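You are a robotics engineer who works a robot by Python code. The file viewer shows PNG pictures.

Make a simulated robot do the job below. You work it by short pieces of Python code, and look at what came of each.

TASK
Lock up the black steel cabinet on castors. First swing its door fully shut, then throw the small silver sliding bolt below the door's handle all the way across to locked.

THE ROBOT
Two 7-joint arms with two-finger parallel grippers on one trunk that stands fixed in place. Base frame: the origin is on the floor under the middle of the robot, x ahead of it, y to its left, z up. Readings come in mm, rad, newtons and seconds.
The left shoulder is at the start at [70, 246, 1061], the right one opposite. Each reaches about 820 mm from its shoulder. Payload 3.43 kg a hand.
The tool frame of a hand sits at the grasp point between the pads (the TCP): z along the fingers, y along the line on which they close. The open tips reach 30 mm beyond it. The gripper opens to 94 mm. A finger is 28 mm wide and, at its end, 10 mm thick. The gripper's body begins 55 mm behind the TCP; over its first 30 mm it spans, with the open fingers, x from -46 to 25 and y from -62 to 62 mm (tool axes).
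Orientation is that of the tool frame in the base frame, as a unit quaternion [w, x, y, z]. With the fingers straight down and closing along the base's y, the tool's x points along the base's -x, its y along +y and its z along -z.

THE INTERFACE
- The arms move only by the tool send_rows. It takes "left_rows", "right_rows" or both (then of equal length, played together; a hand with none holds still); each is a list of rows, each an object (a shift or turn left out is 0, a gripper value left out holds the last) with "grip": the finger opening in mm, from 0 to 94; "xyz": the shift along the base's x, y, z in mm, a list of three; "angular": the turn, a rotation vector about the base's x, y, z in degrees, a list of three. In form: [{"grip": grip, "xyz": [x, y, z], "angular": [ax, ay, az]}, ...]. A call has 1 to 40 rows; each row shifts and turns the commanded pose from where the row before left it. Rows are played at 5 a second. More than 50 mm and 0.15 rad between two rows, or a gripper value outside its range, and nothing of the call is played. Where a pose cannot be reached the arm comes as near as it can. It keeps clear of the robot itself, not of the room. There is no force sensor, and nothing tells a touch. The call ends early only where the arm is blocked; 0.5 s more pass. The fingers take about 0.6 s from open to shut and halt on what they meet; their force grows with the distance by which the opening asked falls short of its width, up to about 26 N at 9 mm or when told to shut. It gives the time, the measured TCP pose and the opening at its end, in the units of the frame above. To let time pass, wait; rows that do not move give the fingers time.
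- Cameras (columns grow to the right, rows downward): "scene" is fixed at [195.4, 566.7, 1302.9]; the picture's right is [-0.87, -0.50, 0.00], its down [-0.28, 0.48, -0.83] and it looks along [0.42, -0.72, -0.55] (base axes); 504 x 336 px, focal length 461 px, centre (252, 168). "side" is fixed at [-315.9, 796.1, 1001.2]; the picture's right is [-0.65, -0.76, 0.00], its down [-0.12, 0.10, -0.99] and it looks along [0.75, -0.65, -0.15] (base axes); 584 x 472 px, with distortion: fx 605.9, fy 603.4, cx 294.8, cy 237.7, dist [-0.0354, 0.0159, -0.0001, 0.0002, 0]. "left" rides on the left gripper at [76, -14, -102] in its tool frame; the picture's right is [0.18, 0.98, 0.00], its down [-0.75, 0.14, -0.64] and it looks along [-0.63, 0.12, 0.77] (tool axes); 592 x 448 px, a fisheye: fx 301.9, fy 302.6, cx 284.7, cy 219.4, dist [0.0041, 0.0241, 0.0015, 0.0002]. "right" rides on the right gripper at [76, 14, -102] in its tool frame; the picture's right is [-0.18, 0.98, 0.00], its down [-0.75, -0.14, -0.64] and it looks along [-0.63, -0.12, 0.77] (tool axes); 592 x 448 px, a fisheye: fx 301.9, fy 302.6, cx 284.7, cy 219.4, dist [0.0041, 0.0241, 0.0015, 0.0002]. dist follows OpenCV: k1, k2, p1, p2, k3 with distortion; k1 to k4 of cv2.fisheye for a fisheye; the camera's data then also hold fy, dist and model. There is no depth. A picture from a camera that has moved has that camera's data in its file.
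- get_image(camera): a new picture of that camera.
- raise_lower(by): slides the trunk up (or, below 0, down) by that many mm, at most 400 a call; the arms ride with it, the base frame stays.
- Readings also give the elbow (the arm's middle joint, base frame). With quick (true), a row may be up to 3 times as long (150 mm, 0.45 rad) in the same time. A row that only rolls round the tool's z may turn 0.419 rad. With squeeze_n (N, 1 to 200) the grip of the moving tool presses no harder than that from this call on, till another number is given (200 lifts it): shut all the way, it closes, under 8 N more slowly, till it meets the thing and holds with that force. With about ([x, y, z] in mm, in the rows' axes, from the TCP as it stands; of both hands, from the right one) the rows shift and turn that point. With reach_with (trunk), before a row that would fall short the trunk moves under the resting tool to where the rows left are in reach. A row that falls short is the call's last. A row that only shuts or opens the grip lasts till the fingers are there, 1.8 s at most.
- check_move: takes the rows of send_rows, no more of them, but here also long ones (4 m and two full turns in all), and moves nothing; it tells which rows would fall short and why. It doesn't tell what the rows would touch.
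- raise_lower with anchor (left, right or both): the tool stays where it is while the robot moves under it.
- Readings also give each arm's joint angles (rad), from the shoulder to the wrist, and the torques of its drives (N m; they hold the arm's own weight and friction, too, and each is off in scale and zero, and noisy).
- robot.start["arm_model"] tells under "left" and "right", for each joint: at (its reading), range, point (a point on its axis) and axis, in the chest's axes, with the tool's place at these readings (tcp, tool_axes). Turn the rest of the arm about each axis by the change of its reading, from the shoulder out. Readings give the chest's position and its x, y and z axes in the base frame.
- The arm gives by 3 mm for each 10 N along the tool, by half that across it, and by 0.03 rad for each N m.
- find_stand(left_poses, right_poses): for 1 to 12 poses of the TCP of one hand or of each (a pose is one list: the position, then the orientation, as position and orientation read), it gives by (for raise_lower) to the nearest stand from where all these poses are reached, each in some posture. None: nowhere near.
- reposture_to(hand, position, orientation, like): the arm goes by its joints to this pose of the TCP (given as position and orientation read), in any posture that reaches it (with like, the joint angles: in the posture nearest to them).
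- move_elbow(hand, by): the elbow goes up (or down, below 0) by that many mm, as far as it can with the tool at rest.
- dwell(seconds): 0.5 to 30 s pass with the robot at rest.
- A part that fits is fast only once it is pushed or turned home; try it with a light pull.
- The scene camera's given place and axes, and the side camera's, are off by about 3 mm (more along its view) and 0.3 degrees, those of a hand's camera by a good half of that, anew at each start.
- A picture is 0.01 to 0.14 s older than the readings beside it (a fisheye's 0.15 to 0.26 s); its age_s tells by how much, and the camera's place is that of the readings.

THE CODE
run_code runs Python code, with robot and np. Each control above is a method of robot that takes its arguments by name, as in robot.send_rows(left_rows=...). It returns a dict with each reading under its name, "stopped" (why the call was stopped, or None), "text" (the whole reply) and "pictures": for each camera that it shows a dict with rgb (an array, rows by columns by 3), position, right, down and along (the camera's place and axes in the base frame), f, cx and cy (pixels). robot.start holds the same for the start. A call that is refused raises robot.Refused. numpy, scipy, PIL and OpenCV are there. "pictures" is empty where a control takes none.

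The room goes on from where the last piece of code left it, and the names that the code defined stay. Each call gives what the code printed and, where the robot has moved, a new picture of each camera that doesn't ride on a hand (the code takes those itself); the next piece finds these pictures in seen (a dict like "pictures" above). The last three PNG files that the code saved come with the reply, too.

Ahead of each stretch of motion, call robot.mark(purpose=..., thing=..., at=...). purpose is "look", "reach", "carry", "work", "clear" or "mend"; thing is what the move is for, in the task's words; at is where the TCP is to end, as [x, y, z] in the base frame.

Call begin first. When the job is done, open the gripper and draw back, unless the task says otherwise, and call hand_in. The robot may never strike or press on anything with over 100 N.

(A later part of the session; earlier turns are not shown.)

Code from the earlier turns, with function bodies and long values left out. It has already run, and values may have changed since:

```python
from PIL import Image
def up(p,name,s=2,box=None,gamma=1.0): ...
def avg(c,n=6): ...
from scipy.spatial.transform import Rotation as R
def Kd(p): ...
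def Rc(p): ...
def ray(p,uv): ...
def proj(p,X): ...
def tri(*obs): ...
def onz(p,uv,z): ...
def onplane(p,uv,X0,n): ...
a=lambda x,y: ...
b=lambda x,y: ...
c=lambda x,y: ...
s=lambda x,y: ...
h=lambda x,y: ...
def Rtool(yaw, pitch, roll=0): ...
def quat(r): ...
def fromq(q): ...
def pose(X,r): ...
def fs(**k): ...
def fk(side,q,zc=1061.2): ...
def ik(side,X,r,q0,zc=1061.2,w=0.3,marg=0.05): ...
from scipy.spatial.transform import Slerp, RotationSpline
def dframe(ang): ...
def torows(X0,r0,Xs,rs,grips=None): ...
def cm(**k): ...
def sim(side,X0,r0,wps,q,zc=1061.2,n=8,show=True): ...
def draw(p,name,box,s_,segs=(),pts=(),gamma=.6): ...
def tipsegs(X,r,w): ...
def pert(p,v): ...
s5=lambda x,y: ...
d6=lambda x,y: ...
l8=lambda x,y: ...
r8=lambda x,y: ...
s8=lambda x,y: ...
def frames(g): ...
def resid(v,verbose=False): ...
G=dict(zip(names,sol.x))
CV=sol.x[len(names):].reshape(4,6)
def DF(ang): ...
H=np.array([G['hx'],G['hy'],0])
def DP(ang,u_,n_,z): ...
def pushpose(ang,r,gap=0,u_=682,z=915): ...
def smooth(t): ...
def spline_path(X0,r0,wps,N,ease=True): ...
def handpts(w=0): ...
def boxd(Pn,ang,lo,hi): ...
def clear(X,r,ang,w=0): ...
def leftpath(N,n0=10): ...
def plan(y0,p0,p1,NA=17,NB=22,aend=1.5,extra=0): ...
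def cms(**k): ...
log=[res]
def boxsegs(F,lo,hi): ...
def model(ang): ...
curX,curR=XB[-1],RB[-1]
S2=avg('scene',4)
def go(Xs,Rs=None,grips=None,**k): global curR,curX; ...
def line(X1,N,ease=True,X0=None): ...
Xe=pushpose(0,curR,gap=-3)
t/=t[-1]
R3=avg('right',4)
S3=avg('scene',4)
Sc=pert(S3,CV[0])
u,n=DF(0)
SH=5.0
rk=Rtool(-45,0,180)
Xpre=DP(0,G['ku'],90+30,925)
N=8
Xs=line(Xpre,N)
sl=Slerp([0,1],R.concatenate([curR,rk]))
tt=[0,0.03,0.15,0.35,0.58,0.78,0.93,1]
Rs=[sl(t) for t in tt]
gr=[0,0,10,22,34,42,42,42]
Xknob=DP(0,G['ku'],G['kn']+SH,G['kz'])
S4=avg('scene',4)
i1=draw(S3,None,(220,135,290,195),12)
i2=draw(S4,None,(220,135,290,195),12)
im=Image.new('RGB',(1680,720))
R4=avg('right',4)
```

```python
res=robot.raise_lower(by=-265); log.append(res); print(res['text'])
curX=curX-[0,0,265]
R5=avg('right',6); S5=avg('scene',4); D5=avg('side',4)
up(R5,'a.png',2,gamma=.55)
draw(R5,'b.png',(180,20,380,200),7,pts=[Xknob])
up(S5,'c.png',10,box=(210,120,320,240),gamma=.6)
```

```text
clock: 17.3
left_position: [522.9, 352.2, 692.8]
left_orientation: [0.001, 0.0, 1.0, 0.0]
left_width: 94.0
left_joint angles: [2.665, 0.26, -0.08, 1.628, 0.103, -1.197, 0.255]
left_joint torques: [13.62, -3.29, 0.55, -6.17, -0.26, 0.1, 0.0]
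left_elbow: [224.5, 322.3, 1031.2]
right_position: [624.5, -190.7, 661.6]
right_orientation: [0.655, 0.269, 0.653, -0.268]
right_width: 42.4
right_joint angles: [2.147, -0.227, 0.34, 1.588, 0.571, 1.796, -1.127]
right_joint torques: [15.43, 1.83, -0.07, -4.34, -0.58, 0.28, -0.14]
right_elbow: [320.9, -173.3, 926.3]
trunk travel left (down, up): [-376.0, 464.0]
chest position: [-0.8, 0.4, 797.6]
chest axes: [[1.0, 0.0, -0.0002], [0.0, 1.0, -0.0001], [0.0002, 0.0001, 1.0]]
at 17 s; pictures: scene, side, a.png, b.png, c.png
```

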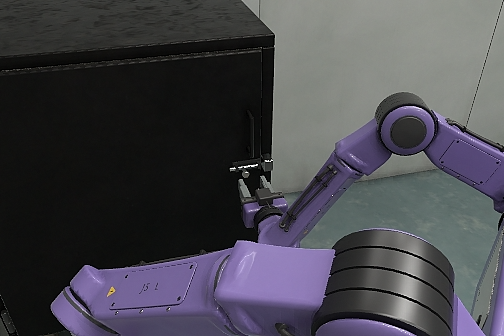

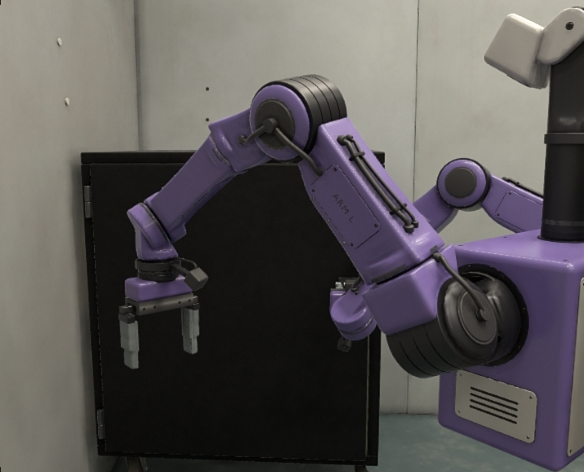

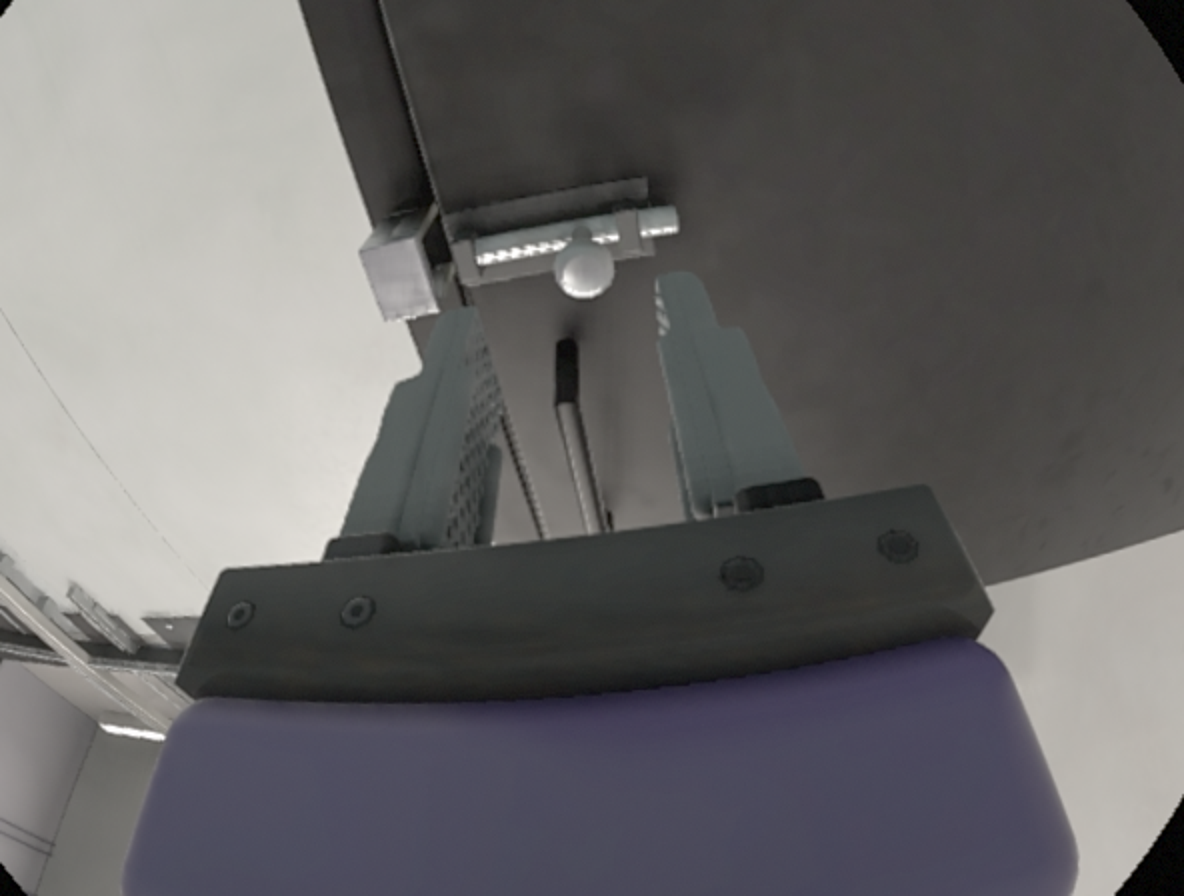

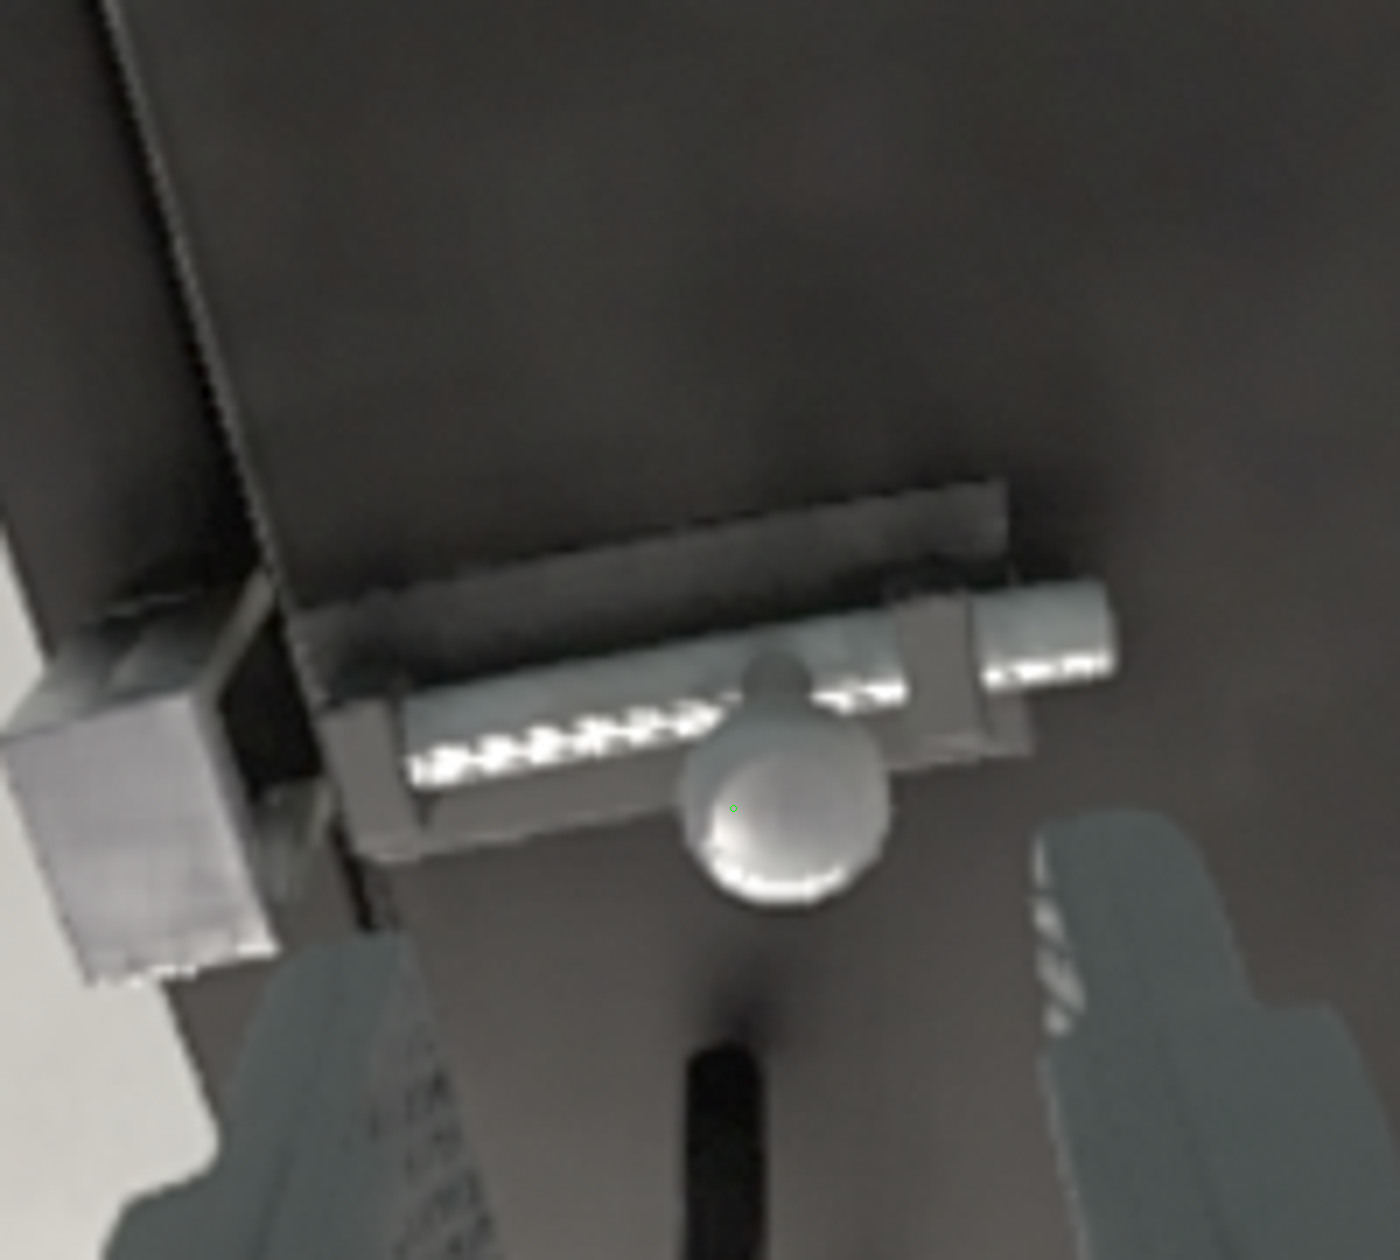

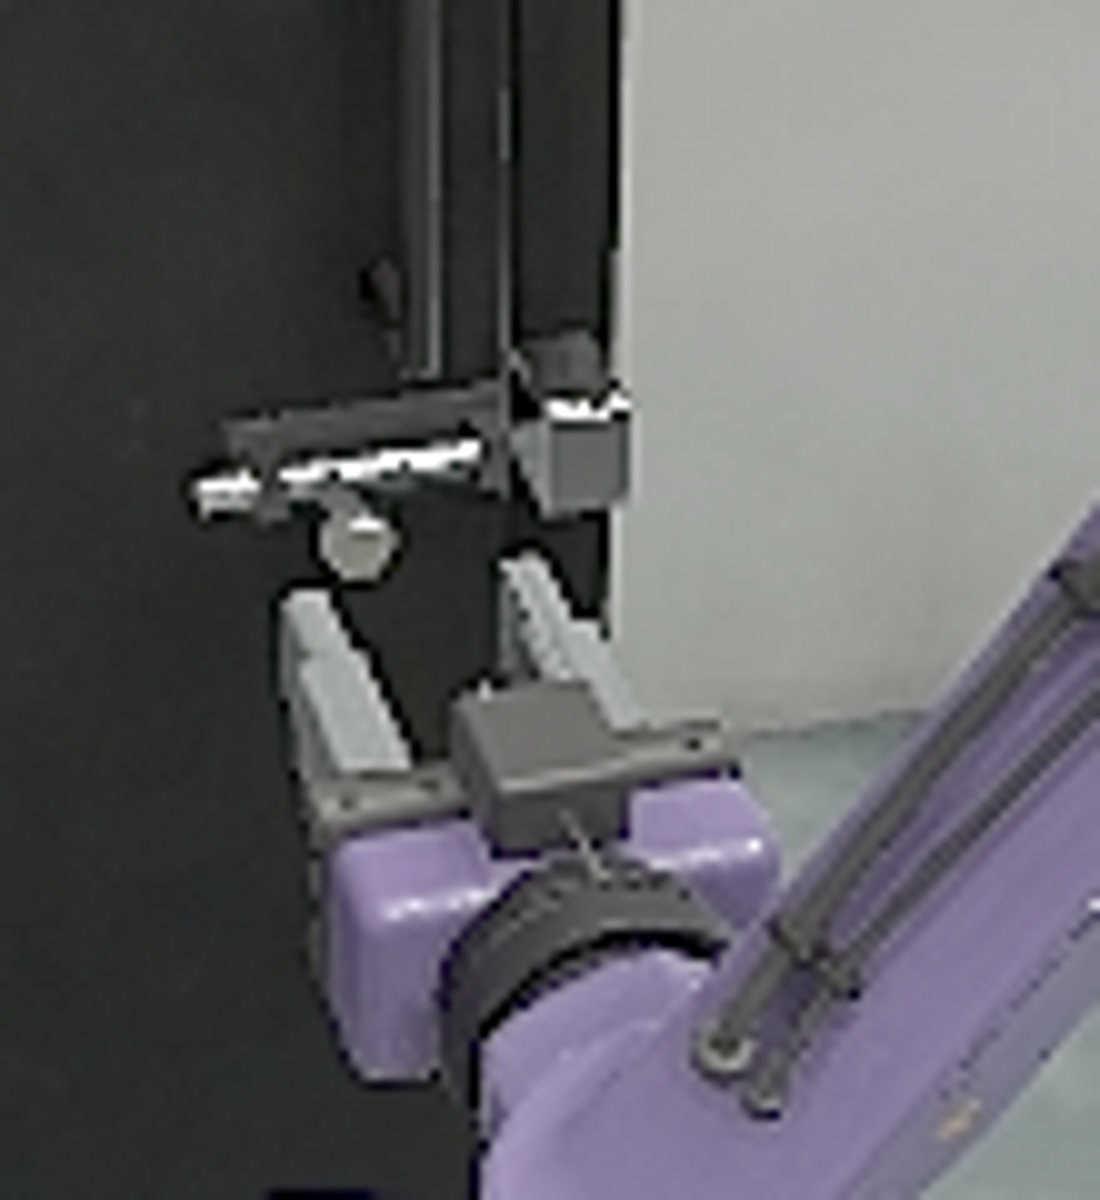

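```python
Sc=pert(S5,CV[0])
r7=lambda x,y:(180+x/7,20+y/7); s10=lambda x,y:(210+x/10,120+y/10)
def loc(X): X=np.array(X); return np.array([(X-H)@u,(X-H)@n,X[2]])
Xm=np.array(log[-1]['right_position']); rm=fromq(log[-1]['right_orientation'])
print('tcp',loc(Xm))
for nm,p,q in [('knob',(357,543),(785,803)),('keeper top inner',(552,420),(278,950)),('keeper bot inner',(550,515),(190,692)),('keeper top outer',(632,412),(88,985)),('plate top tail',(228,427),(1032,752)),('rod tail',(200,497),(1112,628)),('rod at guide',(480,460),(410,740))]:
    X,e=tri((Sc,s10(*p)),(R5,r7(*q))); print(nm,loc(X),e)
# fingertip check in both cameras
M=rm.as_matrix(); w=log[-1]['right_width']
for sg_ in (1,-1):
    print('tip lower inner',(proj(R5,Xm+M@[14,sg_*w/2,30])[0]-[180,20])*7,'upper mid in scene',(proj(Sc,Xm+M@[-14,sg_*(w/2+5),30])[0]-[210,120])*10)
for nm,q,nn in [('far guide inner',(393,697),31),('far guide outer',(330,712),31),('near guide inner',(897,602),31),('near guide outer',(970,595),31),('knob l',(680,803),51),('knob r',(892,803),51),('stem',(778,670),30)]:
    print(nm,loc(onplane(R5,r7(*q),DP(0,0,nn,0),n)))
```

```text
tcp [667.3 119.9 661.6]
knob [661.4  53.  660.1] [0.5 0.5]
keeper top inner [716.4  33.  674.4] [1. 1.]
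keeper bot inner [716.6  32.6 645.4] [0.9 0.9]
keeper top outer [737.3  33.3 673.6] [0.9 0.9]
plate top tail [637.3  16.6 674.9] [0.9 0.9]
rod tail [628.3  23.4 659.9] [0.9 0.9]
rod at guide [699.9  23.2 658.8] [1.6 1.6]
tip lower inner [983.8 826.5] upper mid in scene [309.3 587.9]
tip lower inner [384.9 928.5] upper mid in scene [522.2 554.7]
far guide inner [696.9  31.  651. ]
far guide outer [703.3  31.  651.1]
near guide inner [648.2  31.  651. ]
near guide outer [641.3  31.  651.4]
knob l [670.1  51.  659.1]
knob r [651.8  51.  662.5]
stem [660.4  30.  656.1]
at 17 s; pictures: none, as the robot has not moved
```

```python
curX=Xm.copy()
Xg=DP(0,663,73,660.3)
robot.mark(purpose='reach',thing='the sliding bolt',at=[float(v) for v in Xg])
Xs=line(Xg,6)
res=go(Xs+[Xg,Xg],None,[42,40,38,36,34,32,10,10])
print(loc(res['right_position']))
R6=avg('right',6); S6=avg('scene',4)
up(R6,'a.png',5,box=(150,60,400,260),gamma=.55)
up(S6,'b.png',12,box=(215,135,305,215),gamma=.6)
```

```text
stopped None t 19.6 X [ 661.5 -221.6  660.1] err u,n,z [-0.  -1.2 -0.2] rot err [-0.1 -0.1 -0.1] w 17.1
 q [2.08, -0.166, 0.29, 1.47, 0.543, 1.707, -1.136] tau [17.49, 0.89, 0.31, -4.52, -0.95, -0.03, -0.2]
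[663.   71.8 660.1]
at 20 s; pictures: scene, side, a.png, b.png
```

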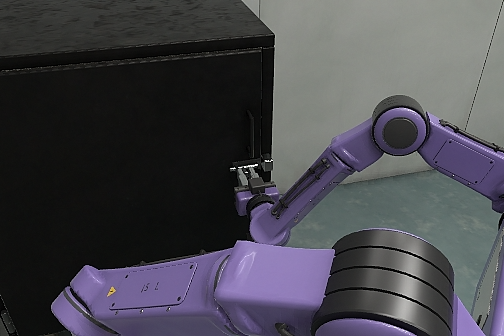

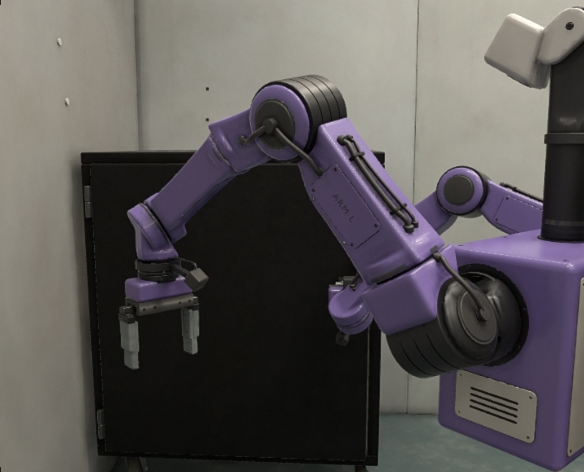

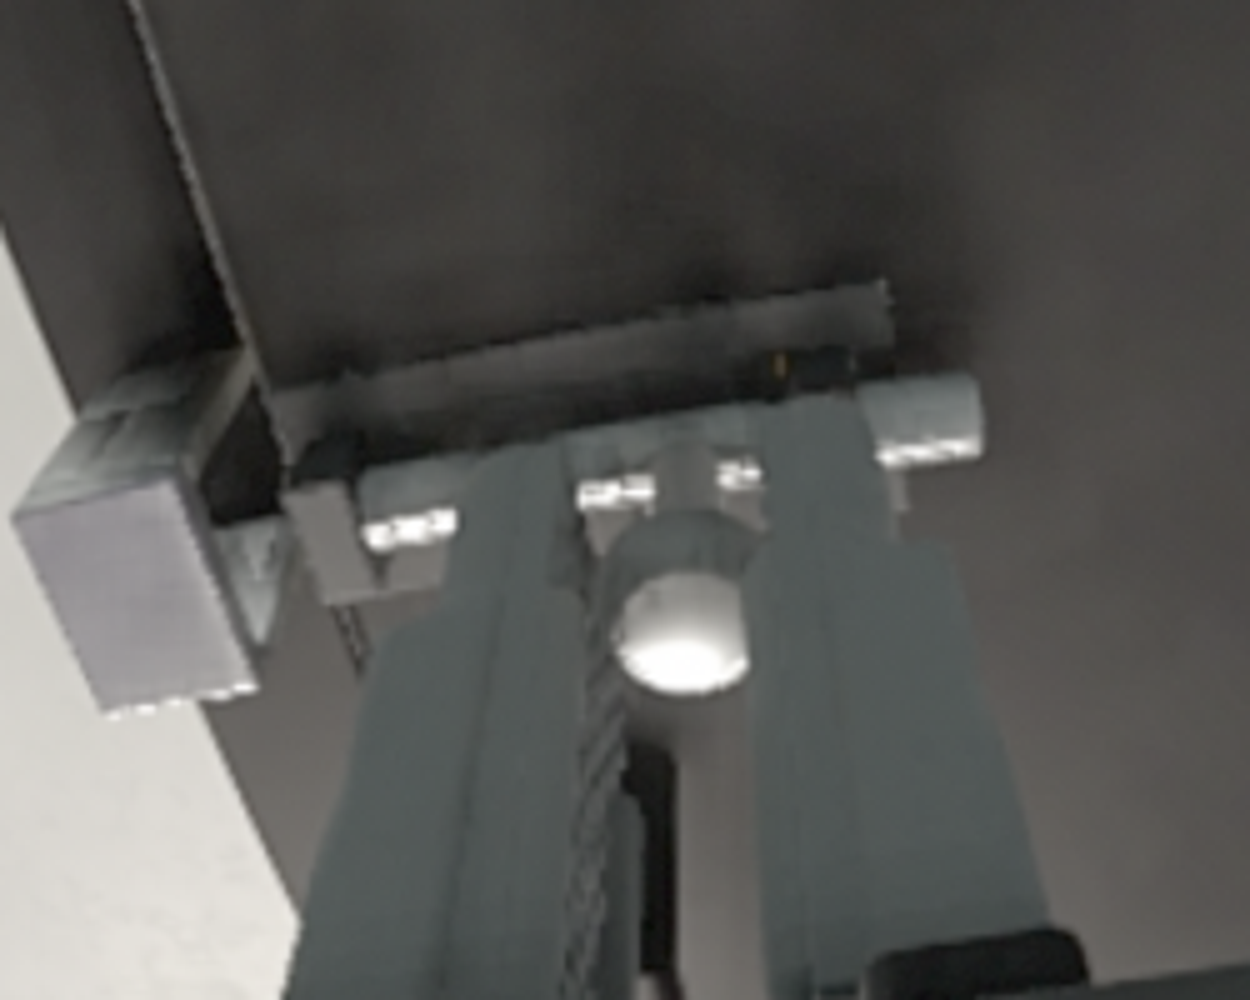

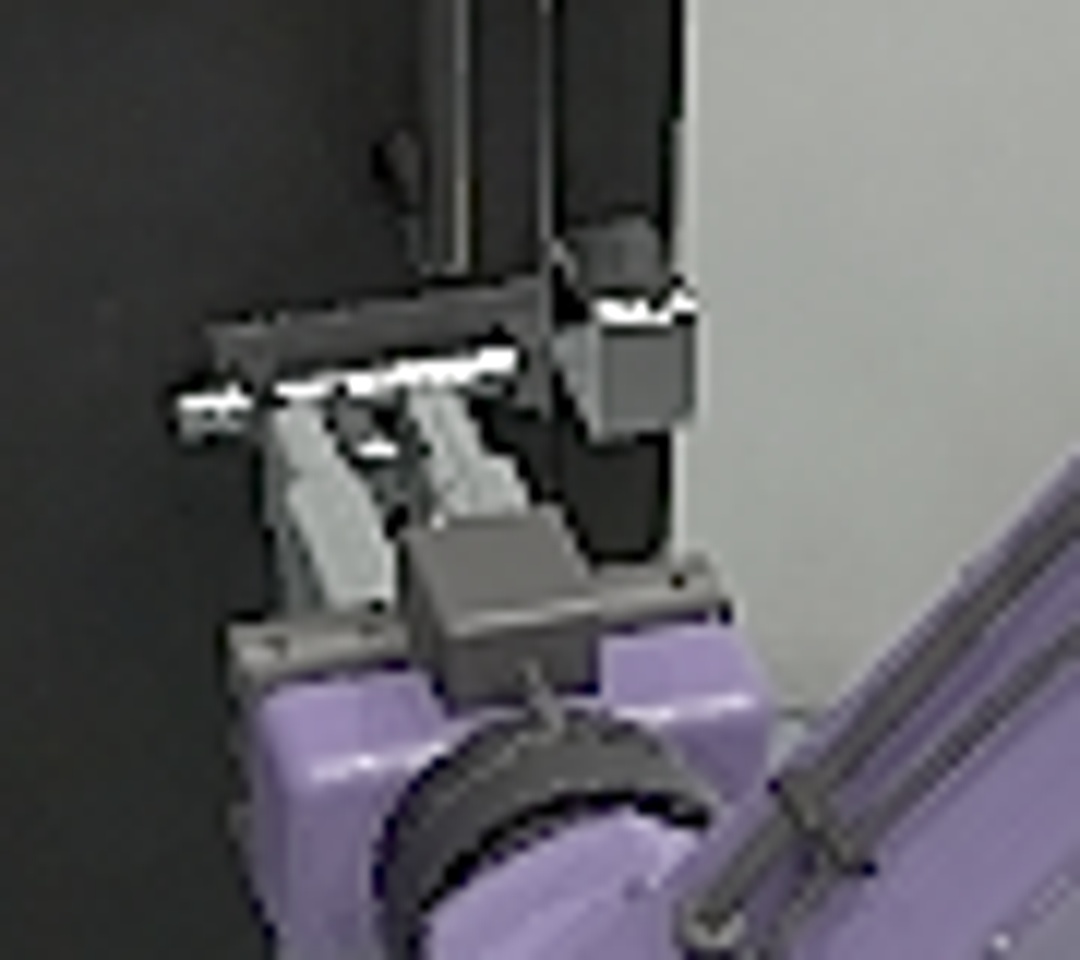

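```python
robot.mark(purpose='work',thing='the sliding bolt',at=[float(v) for v in Xg+30*u])
res=go(line(Xg+23*u-0.7*n,6))
print(loc(res['right_position']))
R7=avg('right',6); S7=avg('scene',4)
up(R7,'a.png',5,box=(150,60,400,260),gamma=.55)
up(S7,'b.png',12,box=(215,135,305,215),gamma=.6)
```

```text
stopped None t 21.3 X [ 645.8 -236.8  658.8] err u,n,z [-1.2 -0.1 -1.5] rot err [-0.1 -0.1  0.3] w 17.1
 q [2.128, -0.14, 0.276, 1.576, 0.517, 1.714, -1.079] tau [16.24, 2.36, -0.94, -2.89, 0.04, 0.61, -0.16]
[684.8  72.2 658.8]
at 21 s; pictures: scene, side, a.png, b.png
```

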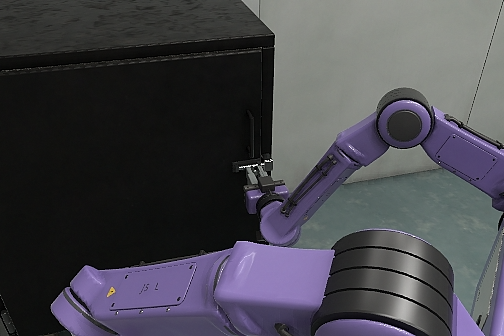

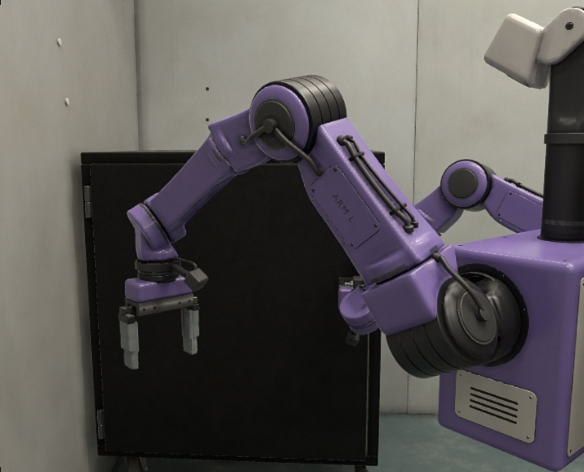

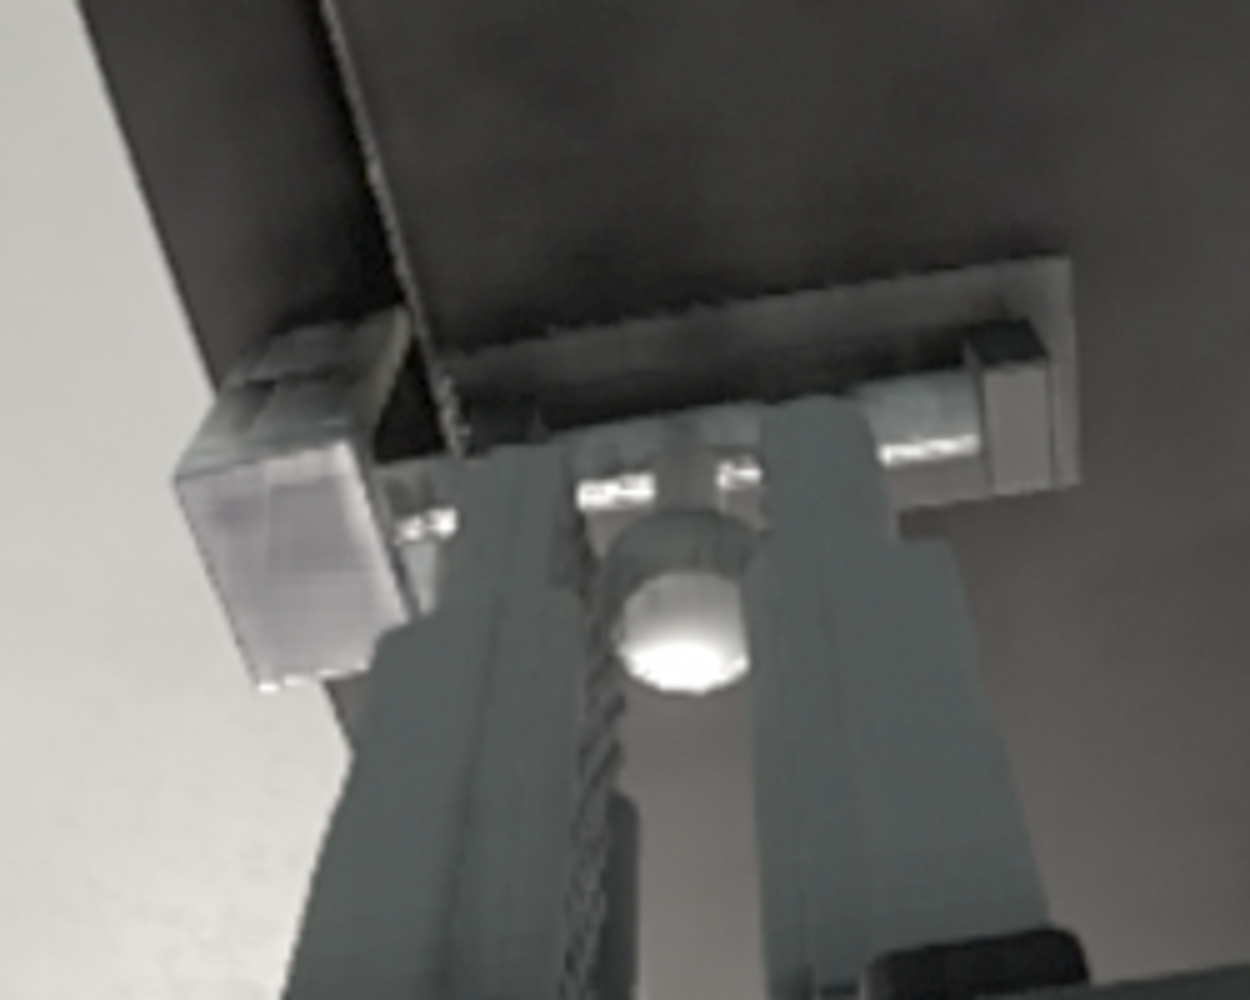

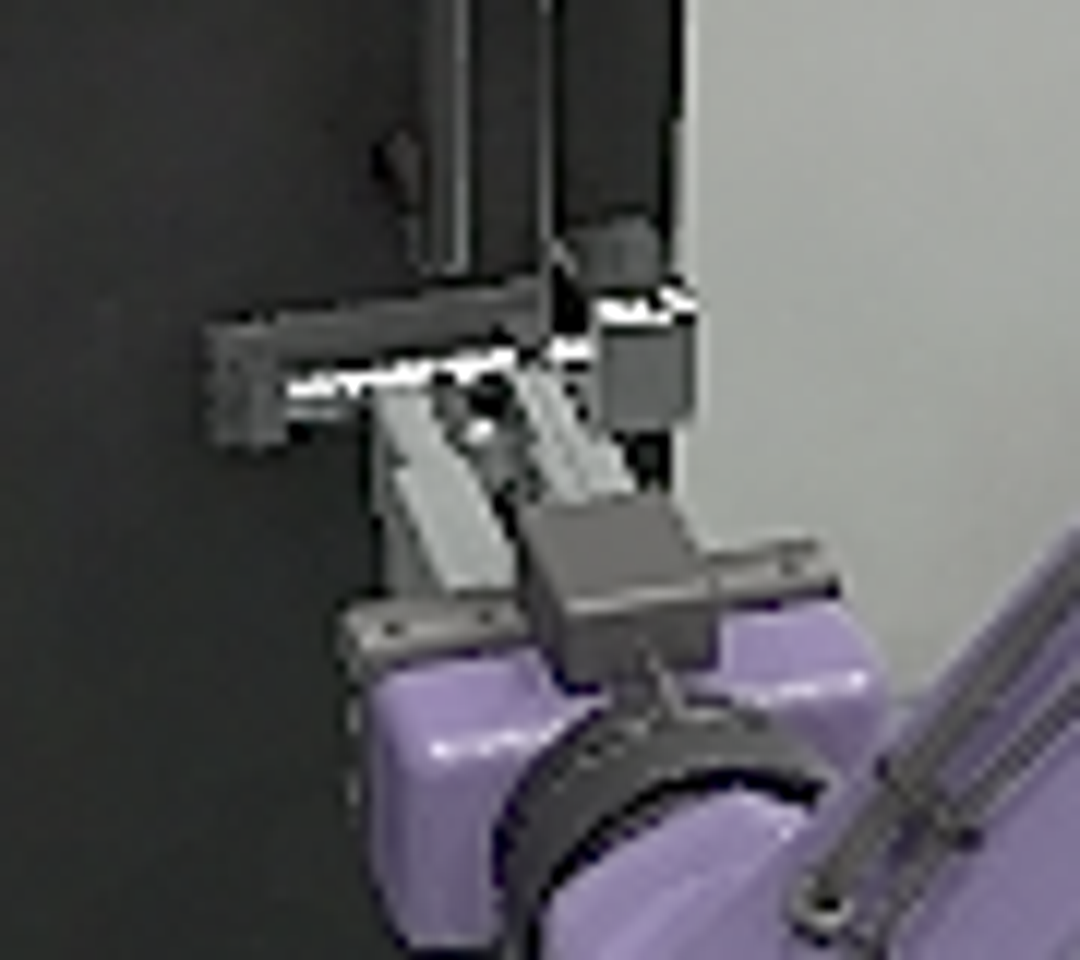

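```python
res=go(line(curX+8*u,3,ease=False))
print(loc(res['right_position']), res['chest position'], res['chest axes'])
R8=avg('right',6); S8=avg('scene',4)
up(R8,'a.png',5,box=(150,60,400,260),gamma=.55)
up(S8,'b.png',12,box=(215,135,305,215),gamma=.6)
```

```text
stopped None t 22.2 X [ 641.4 -241.   660.1] err u,n,z [-3.1  0.  -0.2] rot err [-0.1 -0.1  0.4] w 17.4
 q [2.14, -0.133, 0.272, 1.604, 0.508, 1.717, -1.065] tau [16.02, 3.62, -2.18, -3.13, 0.55, 1.27, -0.22]
[690.9  72.3 660.1] [-0.3, 0.9, 797.5] [[1.0, 0.0006, -0.0008], [-0.0006, 1.0, -0.0009], [0.0008, 0.0009, 1.0]]
at 22 s; pictures: scene, side, a.png, b.png
```

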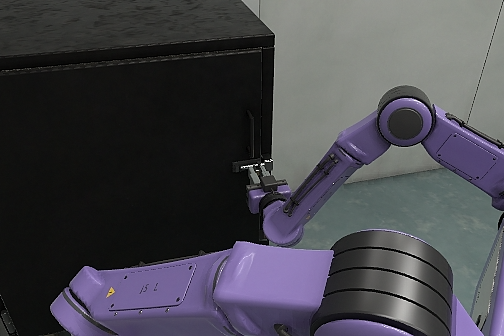

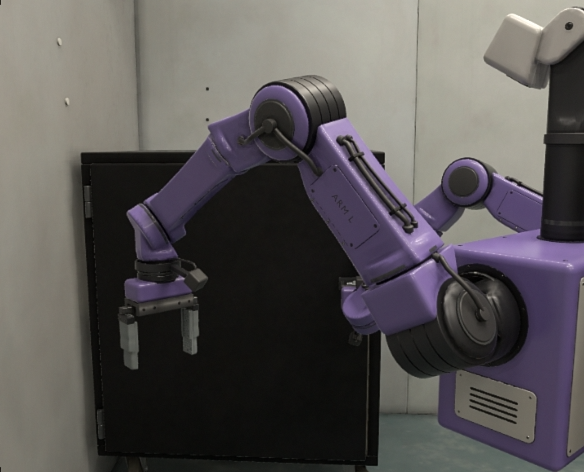

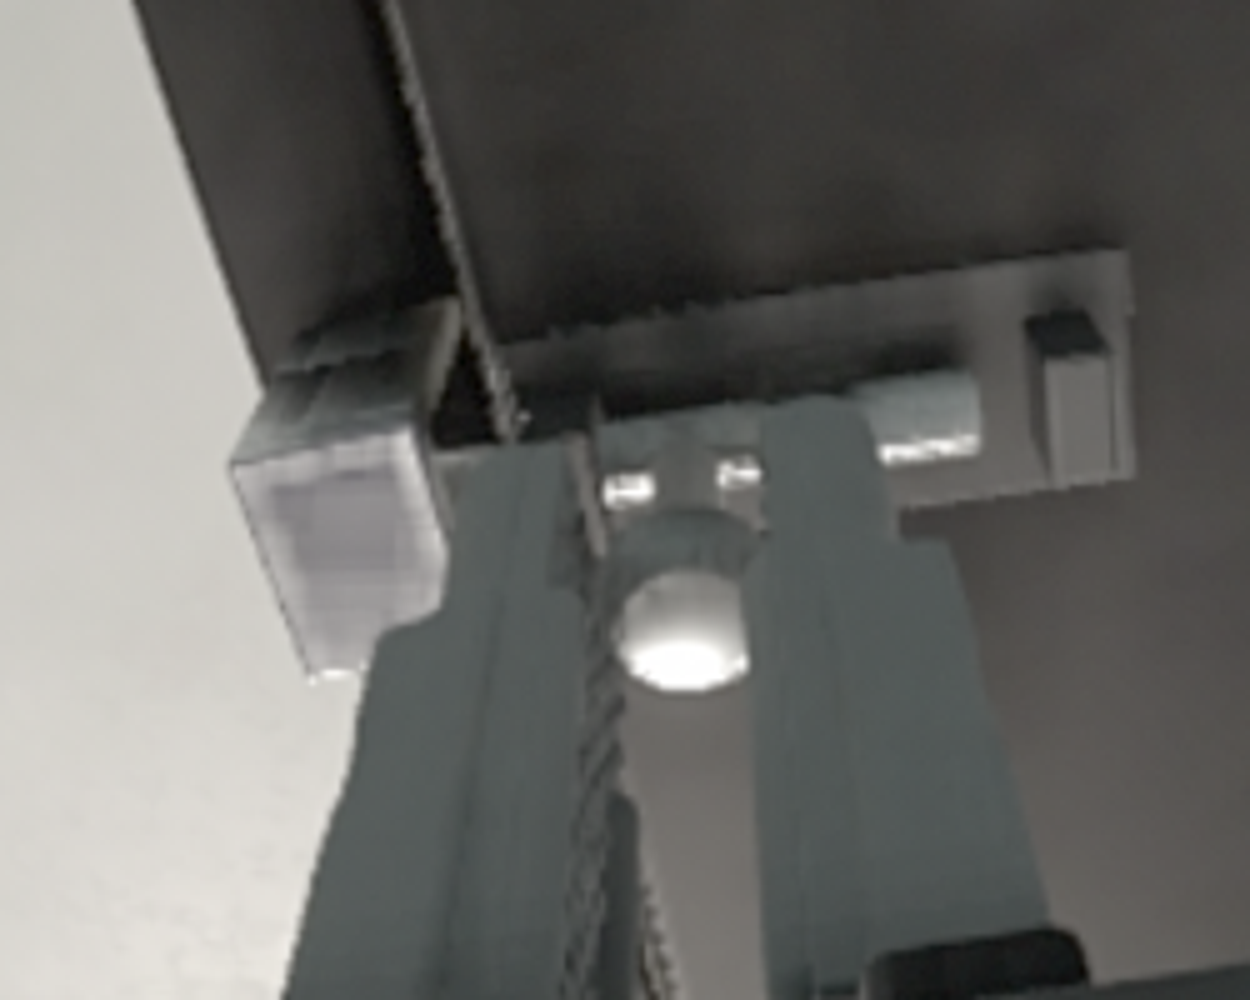

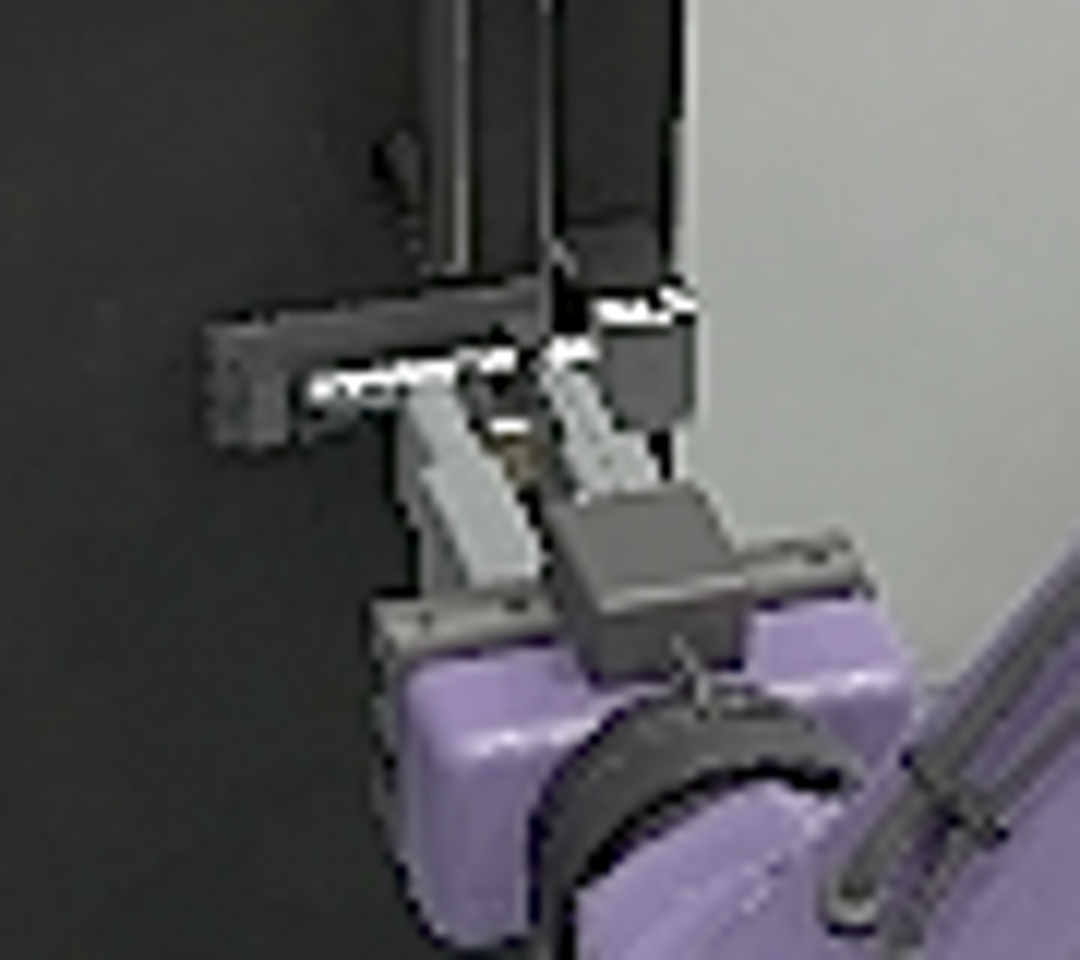

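```python
res=go(line(curX+3*u,2,ease=False))
print(loc(res['right_position']), res['chest position'], res['chest axes'])
R9=avg('right',6); S9=avg('scene',4)
up(R9,'a.png',5,box=(150,60,400,260),gamma=.55)
up(S9,'b.png',12,box=(215,135,305,215),gamma=.6)
```

```text
stopped None t 22.8 X [ 641.3 -241.2  660.1] err u,n,z [-5.9 -0.  -0.2] rot err [-0.1 -0.1  0.7] w 17.4
 q [2.143, -0.131, 0.271, 1.613, 0.503, 1.714, -1.059] tau [15.69, 5.18, -3.88, -1.18, 1.72, 2.31, -0.15]
[691.1  72.3 660.1] [1.4, -0.1, 797.4] [[1.0, 0.0008, -0.0013], [-0.0008, 1.0, -0.0011], [0.0013, 0.0011, 1.0]]
at 23 s; pictures: scene, side, a.png, b.png
```

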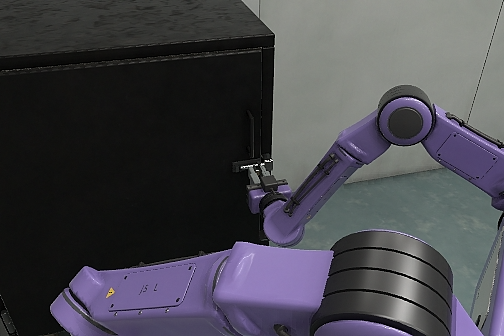

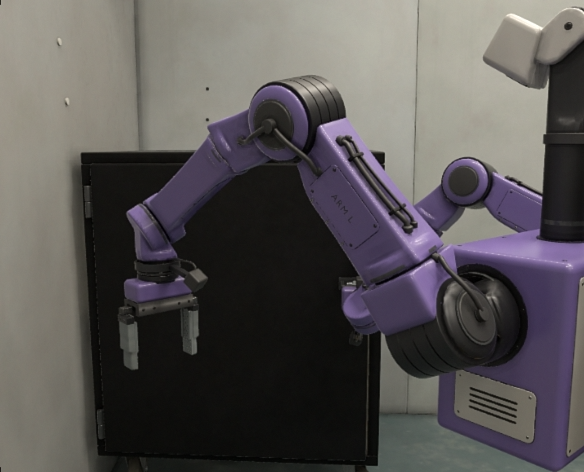

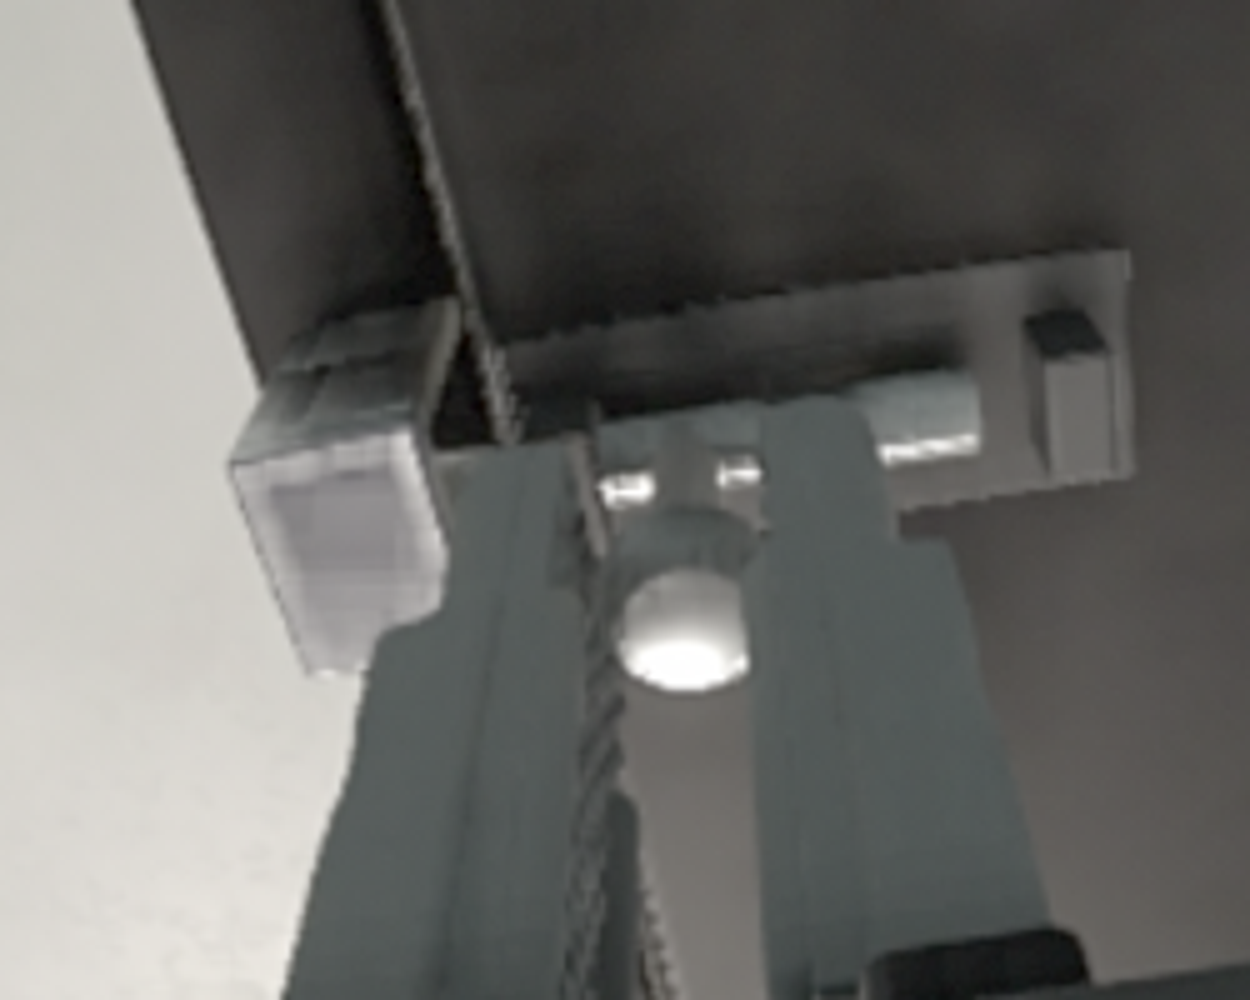

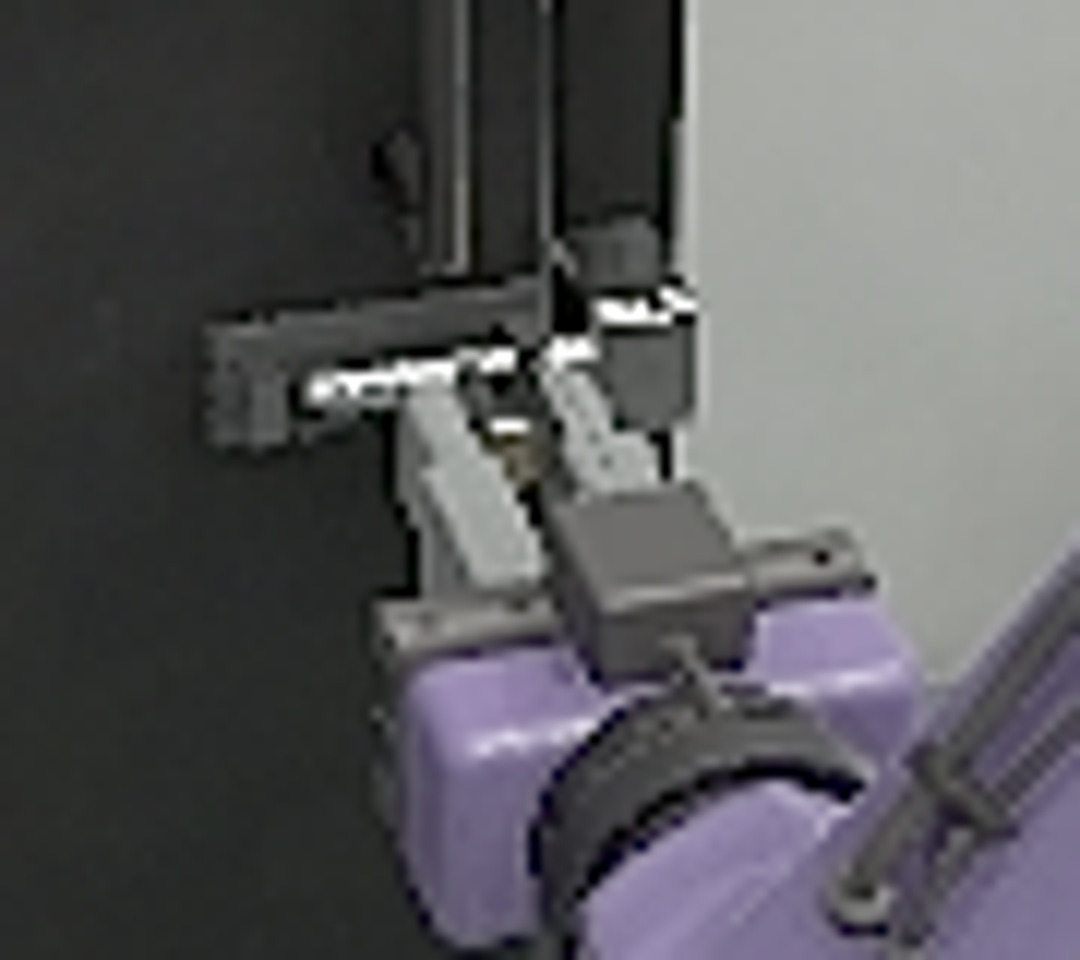

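```python
X1=curX-4*u; X2=X1+95*n
robot.mark(purpose='clear',thing='the sliding bolt',at=[float(v) for v in X2])
Xs=[curX-2*u,X1,X1]+line(X2,7,X0=X1)
gr=[40,40,40,40,44,56,72,86,94,94]
print(cms(right_rows=torows(curX,curR,Xs,[curR]*10,gr)))
res=go(Xs,None,gr)
R10=avg('right',6); S10=avg('scene',4)
up(R10,'a.png',6,box=(170,10,380,170),gamma=.55)
i1=draw(S4,None,(220,135,290,195),12); i2=draw(S10,None,(220,135,290,195),12)
im=Image.new('RGB',(1680,720)); im.paste(i1,(0,0)); im.paste(i2,(840,0)); im.save('b.png')
up(S10,'c.png',3,gamma=.6)
```

```text
every row is in reach
stopped None t 25.3 X [ 573.1 -175.9  660.2] err u,n,z [ 0.2 -0.6 -0.1] rot err [ 0.1 -0.   0.4] w 94.1
 q [2.213, -0.215, 0.436, 1.773, 0.508, 1.967, -1.136] tau [14.17, 3.45, 1.01, -2.85, -0.46, 0.32, -0.26]
at 25 s; pictures: scene, side, a.png, b.png, c.png
```

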